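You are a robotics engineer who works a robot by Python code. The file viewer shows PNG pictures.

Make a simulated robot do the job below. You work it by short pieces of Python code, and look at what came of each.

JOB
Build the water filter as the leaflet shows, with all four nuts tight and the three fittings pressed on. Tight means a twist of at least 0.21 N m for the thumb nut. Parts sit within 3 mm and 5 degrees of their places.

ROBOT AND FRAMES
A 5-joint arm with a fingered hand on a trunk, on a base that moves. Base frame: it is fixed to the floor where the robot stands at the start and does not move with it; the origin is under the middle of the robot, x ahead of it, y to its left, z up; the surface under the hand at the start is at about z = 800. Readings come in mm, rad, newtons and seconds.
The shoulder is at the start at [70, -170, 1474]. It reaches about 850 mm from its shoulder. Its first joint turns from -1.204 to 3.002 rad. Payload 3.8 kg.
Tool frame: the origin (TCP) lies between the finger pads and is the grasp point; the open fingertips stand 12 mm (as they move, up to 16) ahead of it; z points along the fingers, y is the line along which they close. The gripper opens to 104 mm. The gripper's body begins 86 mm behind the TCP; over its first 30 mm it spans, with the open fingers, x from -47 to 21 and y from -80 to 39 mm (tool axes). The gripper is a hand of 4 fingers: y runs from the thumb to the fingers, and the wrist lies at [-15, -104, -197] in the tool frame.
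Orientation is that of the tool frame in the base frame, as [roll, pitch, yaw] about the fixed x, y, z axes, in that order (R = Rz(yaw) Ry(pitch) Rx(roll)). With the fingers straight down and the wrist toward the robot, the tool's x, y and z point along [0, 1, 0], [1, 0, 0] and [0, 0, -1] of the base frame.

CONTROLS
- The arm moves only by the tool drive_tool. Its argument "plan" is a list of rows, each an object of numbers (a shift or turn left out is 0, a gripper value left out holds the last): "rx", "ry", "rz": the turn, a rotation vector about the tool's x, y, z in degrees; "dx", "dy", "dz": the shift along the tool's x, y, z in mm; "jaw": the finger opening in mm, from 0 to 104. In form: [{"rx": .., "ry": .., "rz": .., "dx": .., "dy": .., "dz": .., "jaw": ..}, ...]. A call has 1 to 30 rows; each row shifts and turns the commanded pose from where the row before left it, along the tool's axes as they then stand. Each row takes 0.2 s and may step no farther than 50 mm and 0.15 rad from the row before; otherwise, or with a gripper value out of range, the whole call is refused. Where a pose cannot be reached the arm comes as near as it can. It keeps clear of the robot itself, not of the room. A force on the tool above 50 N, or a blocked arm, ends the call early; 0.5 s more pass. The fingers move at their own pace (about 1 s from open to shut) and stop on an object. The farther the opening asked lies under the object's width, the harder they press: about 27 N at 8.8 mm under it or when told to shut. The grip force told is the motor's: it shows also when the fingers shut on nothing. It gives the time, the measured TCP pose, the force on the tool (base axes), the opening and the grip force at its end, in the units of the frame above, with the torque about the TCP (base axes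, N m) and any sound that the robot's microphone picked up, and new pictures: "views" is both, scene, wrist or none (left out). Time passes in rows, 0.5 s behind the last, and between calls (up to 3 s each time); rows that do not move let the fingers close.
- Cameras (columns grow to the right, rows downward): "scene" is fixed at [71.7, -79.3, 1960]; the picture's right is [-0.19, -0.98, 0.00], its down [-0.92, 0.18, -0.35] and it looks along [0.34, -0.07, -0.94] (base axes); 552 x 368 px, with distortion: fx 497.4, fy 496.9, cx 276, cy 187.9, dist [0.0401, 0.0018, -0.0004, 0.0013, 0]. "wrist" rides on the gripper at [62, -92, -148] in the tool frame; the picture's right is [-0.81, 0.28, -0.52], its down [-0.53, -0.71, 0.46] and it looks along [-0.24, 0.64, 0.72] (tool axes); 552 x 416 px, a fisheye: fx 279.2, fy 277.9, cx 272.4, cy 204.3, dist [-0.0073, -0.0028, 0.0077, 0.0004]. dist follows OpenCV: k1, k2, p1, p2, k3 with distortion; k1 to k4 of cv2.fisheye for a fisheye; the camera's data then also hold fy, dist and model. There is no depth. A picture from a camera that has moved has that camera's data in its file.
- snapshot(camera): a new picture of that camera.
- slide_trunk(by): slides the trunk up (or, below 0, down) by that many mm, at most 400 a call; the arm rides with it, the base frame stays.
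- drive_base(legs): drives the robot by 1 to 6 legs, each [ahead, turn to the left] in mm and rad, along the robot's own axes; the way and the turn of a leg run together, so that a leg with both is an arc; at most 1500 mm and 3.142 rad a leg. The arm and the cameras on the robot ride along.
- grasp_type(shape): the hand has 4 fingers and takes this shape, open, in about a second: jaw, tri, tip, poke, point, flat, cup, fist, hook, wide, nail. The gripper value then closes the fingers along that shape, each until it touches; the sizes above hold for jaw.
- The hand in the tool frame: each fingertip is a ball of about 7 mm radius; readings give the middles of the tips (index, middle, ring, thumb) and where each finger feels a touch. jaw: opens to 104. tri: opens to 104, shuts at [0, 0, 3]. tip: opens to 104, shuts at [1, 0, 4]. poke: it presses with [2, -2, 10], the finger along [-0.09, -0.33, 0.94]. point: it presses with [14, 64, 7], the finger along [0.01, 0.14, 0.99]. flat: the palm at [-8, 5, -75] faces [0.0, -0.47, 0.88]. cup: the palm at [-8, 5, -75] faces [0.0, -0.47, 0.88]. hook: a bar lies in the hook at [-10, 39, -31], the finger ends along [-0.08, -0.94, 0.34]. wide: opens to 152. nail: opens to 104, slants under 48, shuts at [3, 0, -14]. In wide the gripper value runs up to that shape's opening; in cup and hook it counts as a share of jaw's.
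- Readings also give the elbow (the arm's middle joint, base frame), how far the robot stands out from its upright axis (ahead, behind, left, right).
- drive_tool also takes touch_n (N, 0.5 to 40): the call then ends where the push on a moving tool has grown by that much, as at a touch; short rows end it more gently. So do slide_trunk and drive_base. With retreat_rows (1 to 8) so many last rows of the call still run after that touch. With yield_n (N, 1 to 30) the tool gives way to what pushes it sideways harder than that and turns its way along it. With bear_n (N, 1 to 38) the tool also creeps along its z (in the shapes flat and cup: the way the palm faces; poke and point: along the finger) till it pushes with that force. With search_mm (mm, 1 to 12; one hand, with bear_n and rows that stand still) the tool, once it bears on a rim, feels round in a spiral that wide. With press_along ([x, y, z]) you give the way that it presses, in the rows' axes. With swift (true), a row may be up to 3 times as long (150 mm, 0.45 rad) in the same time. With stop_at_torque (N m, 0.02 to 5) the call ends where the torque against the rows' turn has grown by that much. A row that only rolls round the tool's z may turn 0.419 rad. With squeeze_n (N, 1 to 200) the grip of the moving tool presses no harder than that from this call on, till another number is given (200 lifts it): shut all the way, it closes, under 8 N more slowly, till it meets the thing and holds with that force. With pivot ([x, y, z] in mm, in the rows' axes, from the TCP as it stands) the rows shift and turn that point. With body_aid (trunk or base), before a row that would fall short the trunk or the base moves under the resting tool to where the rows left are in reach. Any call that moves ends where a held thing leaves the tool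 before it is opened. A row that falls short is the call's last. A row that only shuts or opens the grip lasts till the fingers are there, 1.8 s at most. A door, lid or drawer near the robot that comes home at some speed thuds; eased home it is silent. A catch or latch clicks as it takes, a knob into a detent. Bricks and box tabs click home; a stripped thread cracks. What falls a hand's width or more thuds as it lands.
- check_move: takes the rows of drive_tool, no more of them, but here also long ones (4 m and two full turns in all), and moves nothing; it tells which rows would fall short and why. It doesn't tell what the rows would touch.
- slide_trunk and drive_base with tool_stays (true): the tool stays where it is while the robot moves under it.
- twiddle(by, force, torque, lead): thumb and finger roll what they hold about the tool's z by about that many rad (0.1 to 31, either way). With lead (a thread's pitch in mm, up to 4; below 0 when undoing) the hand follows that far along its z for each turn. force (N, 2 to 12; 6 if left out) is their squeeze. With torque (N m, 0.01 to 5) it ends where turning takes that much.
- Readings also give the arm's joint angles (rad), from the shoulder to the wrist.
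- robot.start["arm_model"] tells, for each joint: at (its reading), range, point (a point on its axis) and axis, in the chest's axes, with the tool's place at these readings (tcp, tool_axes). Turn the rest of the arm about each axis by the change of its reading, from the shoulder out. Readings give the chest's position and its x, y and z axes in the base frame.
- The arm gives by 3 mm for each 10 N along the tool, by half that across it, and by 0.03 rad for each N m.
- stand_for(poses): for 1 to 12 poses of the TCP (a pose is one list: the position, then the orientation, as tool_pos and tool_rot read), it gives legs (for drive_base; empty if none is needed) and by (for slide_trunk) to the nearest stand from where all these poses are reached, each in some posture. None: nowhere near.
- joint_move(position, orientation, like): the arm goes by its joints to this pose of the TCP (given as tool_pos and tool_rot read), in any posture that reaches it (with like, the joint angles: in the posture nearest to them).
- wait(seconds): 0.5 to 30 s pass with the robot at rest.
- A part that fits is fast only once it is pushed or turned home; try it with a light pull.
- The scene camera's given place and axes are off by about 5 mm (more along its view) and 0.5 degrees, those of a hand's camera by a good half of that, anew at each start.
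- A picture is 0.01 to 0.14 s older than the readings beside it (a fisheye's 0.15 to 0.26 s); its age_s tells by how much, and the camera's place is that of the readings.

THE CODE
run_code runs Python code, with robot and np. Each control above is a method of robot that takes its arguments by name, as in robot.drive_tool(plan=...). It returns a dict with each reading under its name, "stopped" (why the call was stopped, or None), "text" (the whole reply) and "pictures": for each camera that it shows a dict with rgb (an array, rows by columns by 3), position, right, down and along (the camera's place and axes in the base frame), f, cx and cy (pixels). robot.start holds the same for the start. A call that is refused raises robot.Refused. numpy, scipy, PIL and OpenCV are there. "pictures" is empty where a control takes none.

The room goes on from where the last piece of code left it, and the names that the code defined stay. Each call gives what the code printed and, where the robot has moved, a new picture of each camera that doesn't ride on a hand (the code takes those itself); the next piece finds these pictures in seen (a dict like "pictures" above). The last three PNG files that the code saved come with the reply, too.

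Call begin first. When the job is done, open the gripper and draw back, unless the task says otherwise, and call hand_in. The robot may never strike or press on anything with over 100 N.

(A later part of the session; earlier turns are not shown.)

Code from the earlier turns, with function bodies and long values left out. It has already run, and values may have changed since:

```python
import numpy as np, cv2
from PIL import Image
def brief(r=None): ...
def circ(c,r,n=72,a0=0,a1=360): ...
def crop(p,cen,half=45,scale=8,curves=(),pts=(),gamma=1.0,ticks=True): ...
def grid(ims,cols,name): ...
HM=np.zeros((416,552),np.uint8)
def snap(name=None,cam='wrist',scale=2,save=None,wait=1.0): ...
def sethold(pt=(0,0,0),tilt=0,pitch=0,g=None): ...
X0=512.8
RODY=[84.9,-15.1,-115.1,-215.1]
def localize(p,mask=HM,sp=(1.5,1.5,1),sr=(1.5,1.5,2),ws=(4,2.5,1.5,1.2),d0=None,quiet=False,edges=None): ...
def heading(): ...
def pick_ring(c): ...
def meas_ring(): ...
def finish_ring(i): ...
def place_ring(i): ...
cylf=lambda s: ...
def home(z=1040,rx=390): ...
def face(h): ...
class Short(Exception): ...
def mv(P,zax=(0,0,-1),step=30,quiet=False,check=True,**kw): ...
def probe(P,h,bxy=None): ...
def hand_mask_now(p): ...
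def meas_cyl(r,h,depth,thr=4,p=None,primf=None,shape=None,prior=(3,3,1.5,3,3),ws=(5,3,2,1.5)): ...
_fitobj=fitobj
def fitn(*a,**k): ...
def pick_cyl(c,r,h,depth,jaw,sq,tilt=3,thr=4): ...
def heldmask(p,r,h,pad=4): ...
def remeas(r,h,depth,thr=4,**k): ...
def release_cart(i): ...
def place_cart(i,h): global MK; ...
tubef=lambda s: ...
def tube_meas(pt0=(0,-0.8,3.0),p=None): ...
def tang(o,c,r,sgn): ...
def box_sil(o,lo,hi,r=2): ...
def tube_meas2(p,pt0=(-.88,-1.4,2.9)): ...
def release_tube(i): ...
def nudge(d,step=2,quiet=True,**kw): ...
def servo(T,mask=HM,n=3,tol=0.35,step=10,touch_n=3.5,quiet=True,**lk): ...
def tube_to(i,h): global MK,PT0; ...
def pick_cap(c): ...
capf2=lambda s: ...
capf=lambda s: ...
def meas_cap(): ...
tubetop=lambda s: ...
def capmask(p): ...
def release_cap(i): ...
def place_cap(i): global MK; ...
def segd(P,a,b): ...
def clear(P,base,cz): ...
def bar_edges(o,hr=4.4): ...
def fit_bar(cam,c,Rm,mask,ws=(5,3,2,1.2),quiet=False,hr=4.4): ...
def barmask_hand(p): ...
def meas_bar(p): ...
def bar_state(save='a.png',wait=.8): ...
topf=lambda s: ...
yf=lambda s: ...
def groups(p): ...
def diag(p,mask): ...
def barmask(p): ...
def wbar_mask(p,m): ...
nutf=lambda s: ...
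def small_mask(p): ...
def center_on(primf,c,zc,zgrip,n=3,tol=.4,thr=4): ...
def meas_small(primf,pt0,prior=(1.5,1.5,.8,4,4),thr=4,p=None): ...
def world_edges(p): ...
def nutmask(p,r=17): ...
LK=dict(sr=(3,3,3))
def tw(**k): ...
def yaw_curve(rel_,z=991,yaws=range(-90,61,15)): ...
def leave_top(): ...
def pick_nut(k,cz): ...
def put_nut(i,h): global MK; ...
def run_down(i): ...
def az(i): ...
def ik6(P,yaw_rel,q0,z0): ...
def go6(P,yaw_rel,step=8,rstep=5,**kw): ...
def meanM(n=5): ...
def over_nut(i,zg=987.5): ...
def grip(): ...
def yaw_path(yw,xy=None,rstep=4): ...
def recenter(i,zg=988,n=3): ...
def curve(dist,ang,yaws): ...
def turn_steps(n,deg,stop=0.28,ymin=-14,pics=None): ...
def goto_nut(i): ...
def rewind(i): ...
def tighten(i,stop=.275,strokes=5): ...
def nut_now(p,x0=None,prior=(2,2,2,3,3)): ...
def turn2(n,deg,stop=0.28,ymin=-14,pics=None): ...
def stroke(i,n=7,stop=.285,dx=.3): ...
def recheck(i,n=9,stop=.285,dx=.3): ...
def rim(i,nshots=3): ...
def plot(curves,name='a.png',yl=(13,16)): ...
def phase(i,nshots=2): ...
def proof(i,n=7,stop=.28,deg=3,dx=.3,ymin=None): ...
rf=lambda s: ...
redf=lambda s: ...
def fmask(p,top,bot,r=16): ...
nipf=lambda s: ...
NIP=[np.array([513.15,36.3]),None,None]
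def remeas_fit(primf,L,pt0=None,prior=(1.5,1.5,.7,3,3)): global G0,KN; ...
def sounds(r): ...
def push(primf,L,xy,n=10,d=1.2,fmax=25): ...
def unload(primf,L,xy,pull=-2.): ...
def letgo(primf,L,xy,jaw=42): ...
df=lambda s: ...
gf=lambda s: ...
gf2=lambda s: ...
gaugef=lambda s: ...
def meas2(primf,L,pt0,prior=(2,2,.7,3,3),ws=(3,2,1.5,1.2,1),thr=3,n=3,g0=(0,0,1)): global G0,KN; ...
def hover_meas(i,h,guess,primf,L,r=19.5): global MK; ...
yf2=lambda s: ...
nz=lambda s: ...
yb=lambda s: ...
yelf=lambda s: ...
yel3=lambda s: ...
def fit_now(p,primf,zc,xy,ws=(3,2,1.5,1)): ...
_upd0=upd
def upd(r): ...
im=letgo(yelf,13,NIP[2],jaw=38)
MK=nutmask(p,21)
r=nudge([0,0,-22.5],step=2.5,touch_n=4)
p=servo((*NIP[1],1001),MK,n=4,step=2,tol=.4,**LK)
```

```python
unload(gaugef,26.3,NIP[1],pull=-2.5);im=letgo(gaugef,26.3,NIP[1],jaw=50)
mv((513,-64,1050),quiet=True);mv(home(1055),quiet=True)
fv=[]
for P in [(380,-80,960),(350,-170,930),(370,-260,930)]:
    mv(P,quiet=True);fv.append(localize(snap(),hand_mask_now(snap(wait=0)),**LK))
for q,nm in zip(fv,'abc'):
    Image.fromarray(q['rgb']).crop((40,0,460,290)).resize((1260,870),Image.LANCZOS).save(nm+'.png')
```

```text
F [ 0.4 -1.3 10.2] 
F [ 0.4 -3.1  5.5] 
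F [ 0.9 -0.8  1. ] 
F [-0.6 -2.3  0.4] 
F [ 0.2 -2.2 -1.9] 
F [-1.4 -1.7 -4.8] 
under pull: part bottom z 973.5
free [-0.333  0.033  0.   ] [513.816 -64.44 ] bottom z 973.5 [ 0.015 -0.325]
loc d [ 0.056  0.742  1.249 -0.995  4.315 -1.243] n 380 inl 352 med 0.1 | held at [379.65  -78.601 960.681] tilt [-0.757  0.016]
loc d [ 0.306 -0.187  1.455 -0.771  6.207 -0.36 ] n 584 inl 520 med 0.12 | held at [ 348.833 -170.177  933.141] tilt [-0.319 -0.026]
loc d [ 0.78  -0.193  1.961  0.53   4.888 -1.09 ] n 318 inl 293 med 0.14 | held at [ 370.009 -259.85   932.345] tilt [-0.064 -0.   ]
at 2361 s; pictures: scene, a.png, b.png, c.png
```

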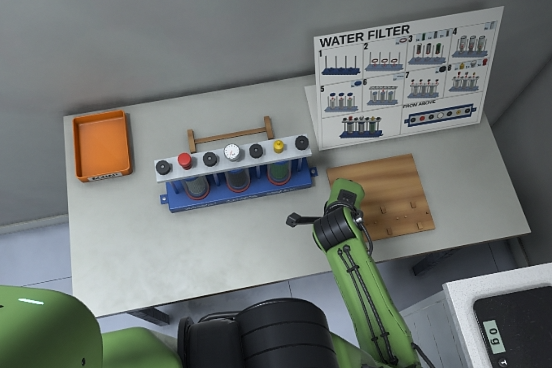

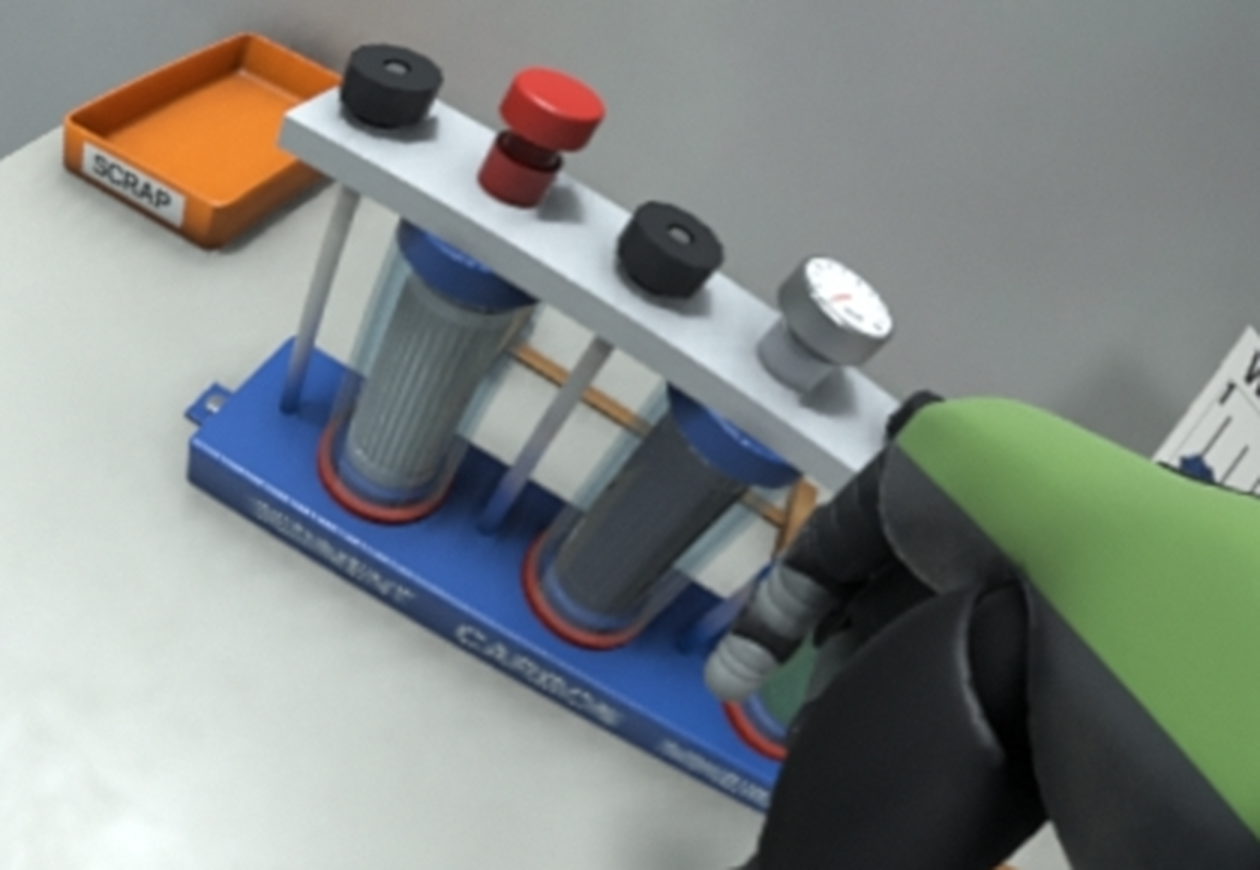

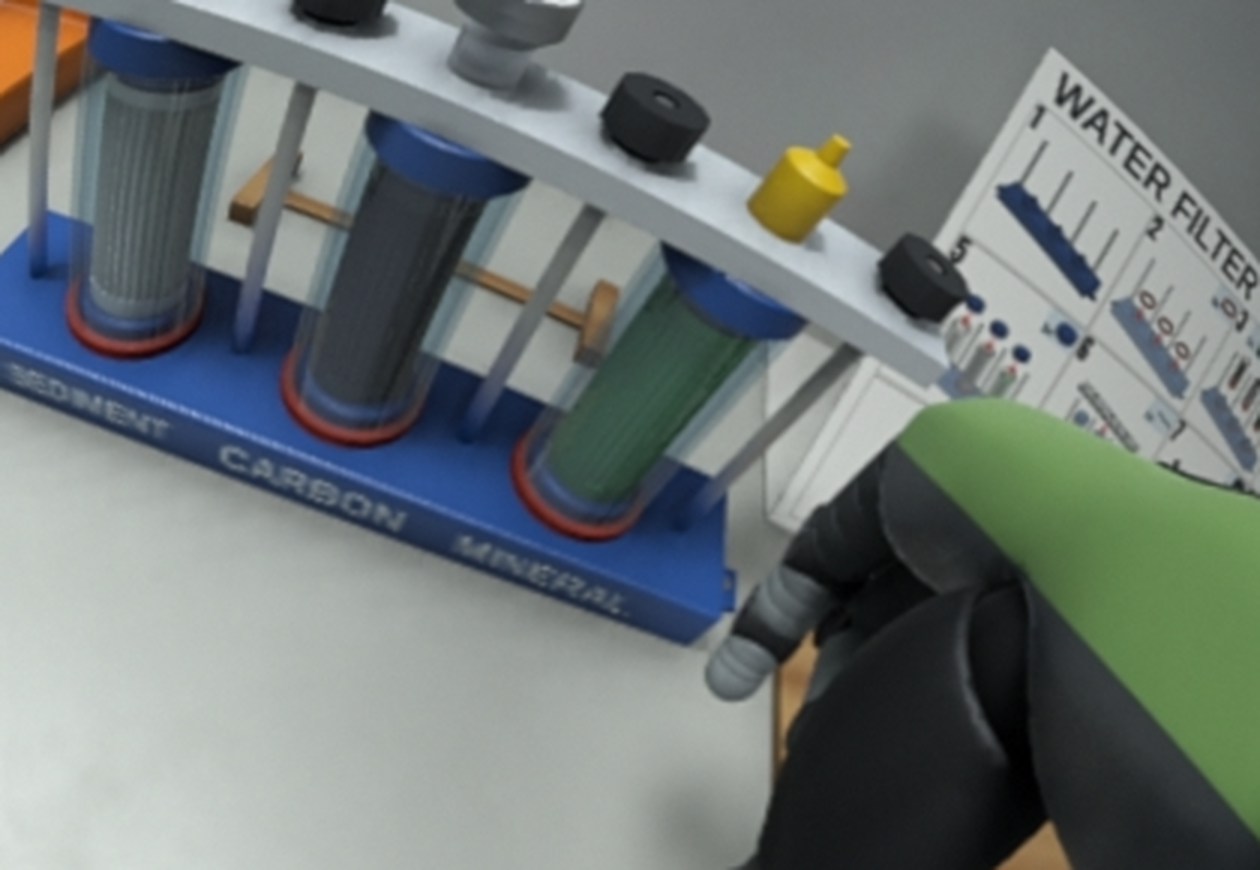

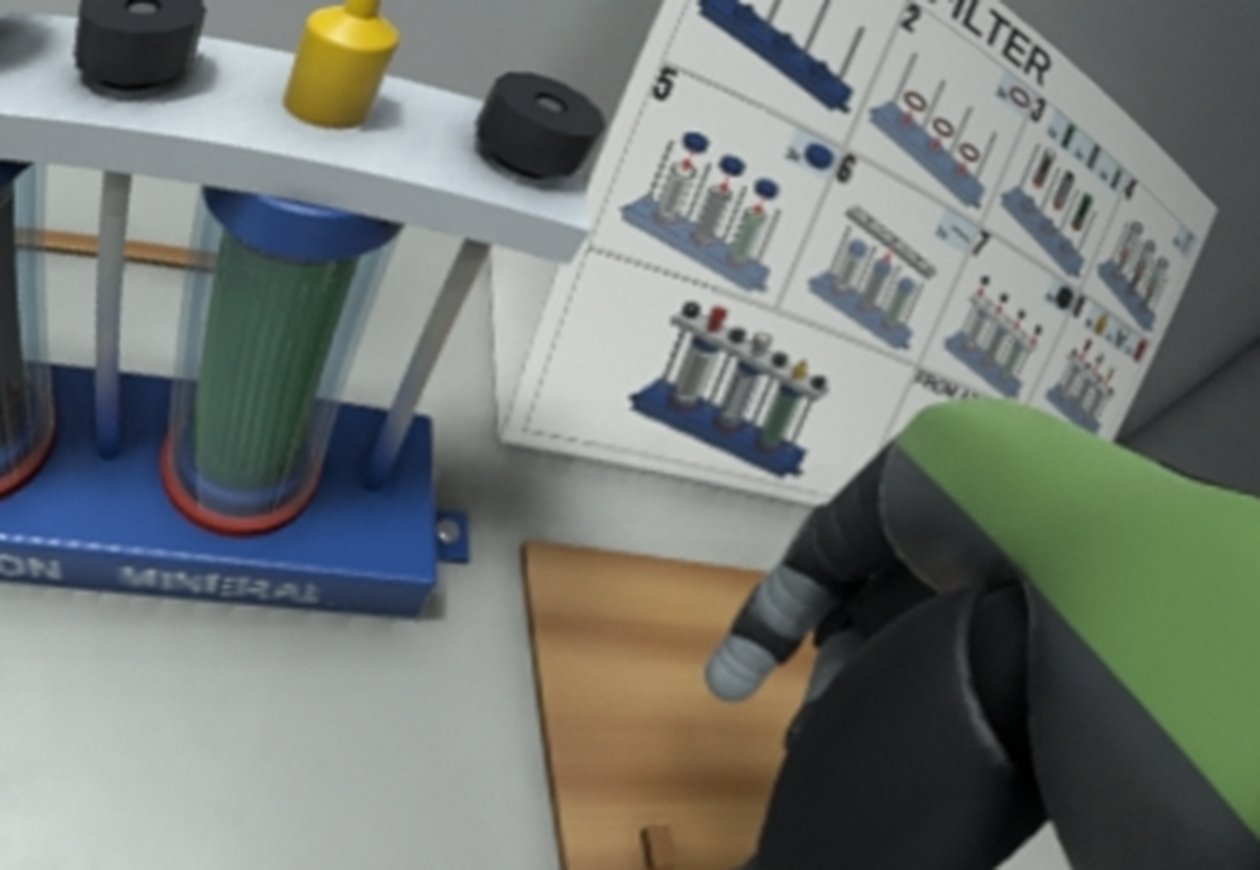

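```python
for q in fv:q['mask']=HM
yelf=lambda s:[('cyl',10.75,-13,8.4,'tbs')]
for nm,f,L,xy,vv in [('red',redf,29.5,NIP[0],fv[:1]),('gauge',gaugef,26.3,NIP[1],fv[:1]),('yellow',yelf,13,NIP[2],fv[1:])]:
    x=_fitobj(vv,f,np.r_[xy,974.8+L,0,0,0],range(5),ws=(2,1.5,1),prior=[.7,.7,3,5,5],quiet=True,thr=3);print(nm,x[:2],'bottom %.1f'%(x[2]-L),'tilt',x[3:5])
ims=[]
for i,q in zip(range(4),[fv[0],fv[0],fv[2],fv[2]]):
    ims.append(crop(q,(X0,RODY[i],984),28,8,[circ((X0,RODY[i],974.8),9,36)],gamma=.6))
grid(ims,4,'a.png')
mv((370,-230,1000),quiet=True);mv((340,-200,1060),quiet=True)
upd(robot.drive_tool(plan=[dict(jaw=90)]));upd(robot.wait(seconds=3));brief()
s=robot.snapshot(camera='scene')['pictures']['scene']
grid([Image.fromarray(robot.start['pictures']['scene']['rgb']).resize((828,552),Image.LANCZOS),Image.fromarray(s['rgb']).resize((828,552),Image.LANCZOS)],2,'b.png')
```

```text
red [514.109  35.739] bottom 974.8 tilt [0.4   0.336]
gauge [514.173 -64.388] bottom 974.4 tilt [-0.331 -0.157]
yellow [ 513.33 -164.07] bottom 975.6 tilt [-0.041 -1.942]
t 2367.1 pos [339.0, -200.9, 1062.4] z [-0.004  0.001 -1.   ] yaw -32.3 F [0.4, 0.9, -0.8] M [-0.04, 0.01, 0.0] op 92.4 gf 0.1 q [-0.401  0.536  2.403 -1.508  0.901] cz 1472.5 
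   | mean force: [-0.26, -0.01, 0.0]
at 2367 s; pictures: scene, a.png, b.png
```

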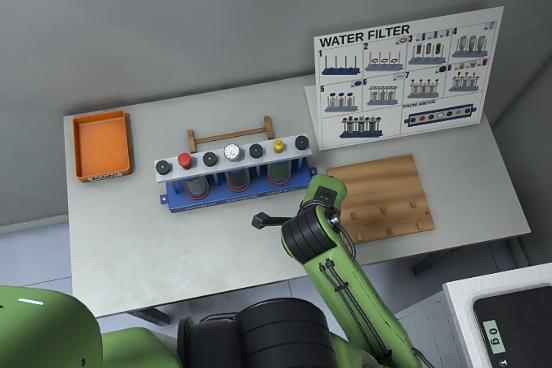

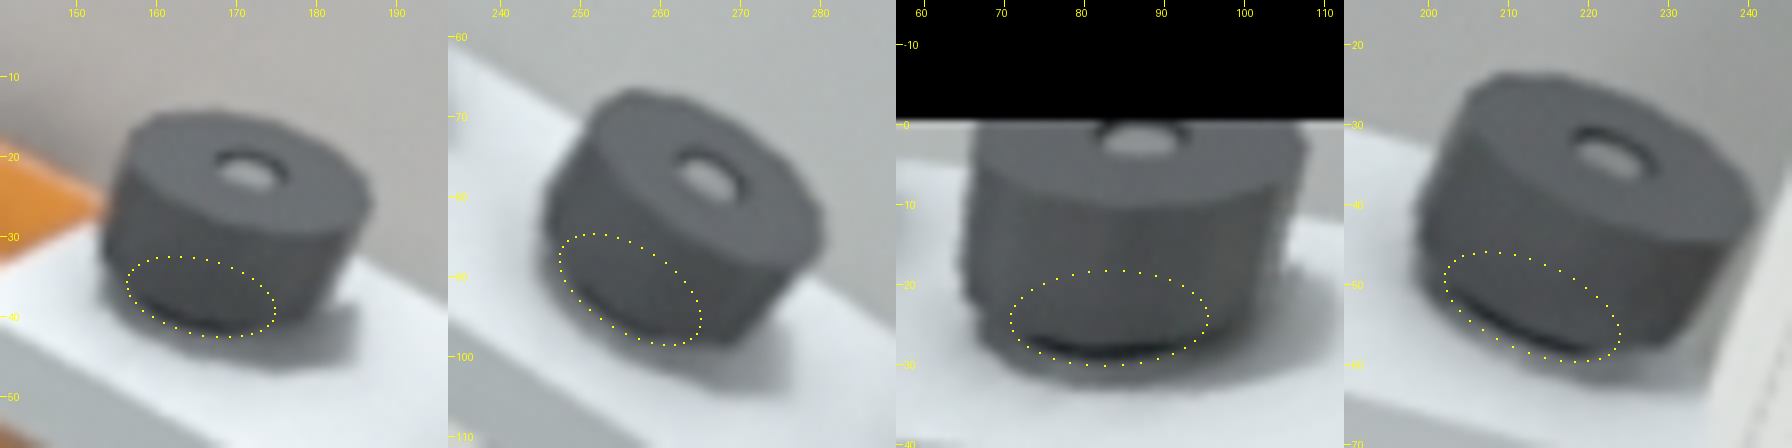

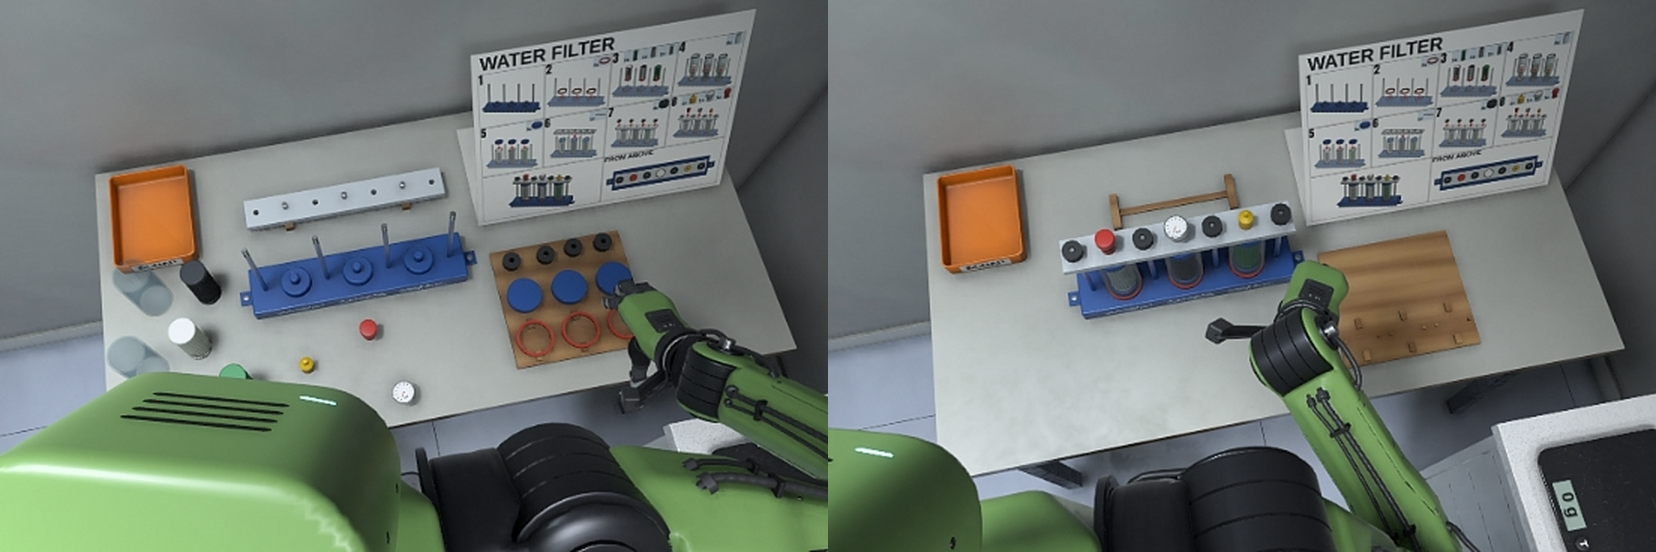

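Request:
hand_in()

```text
Handed in.
```

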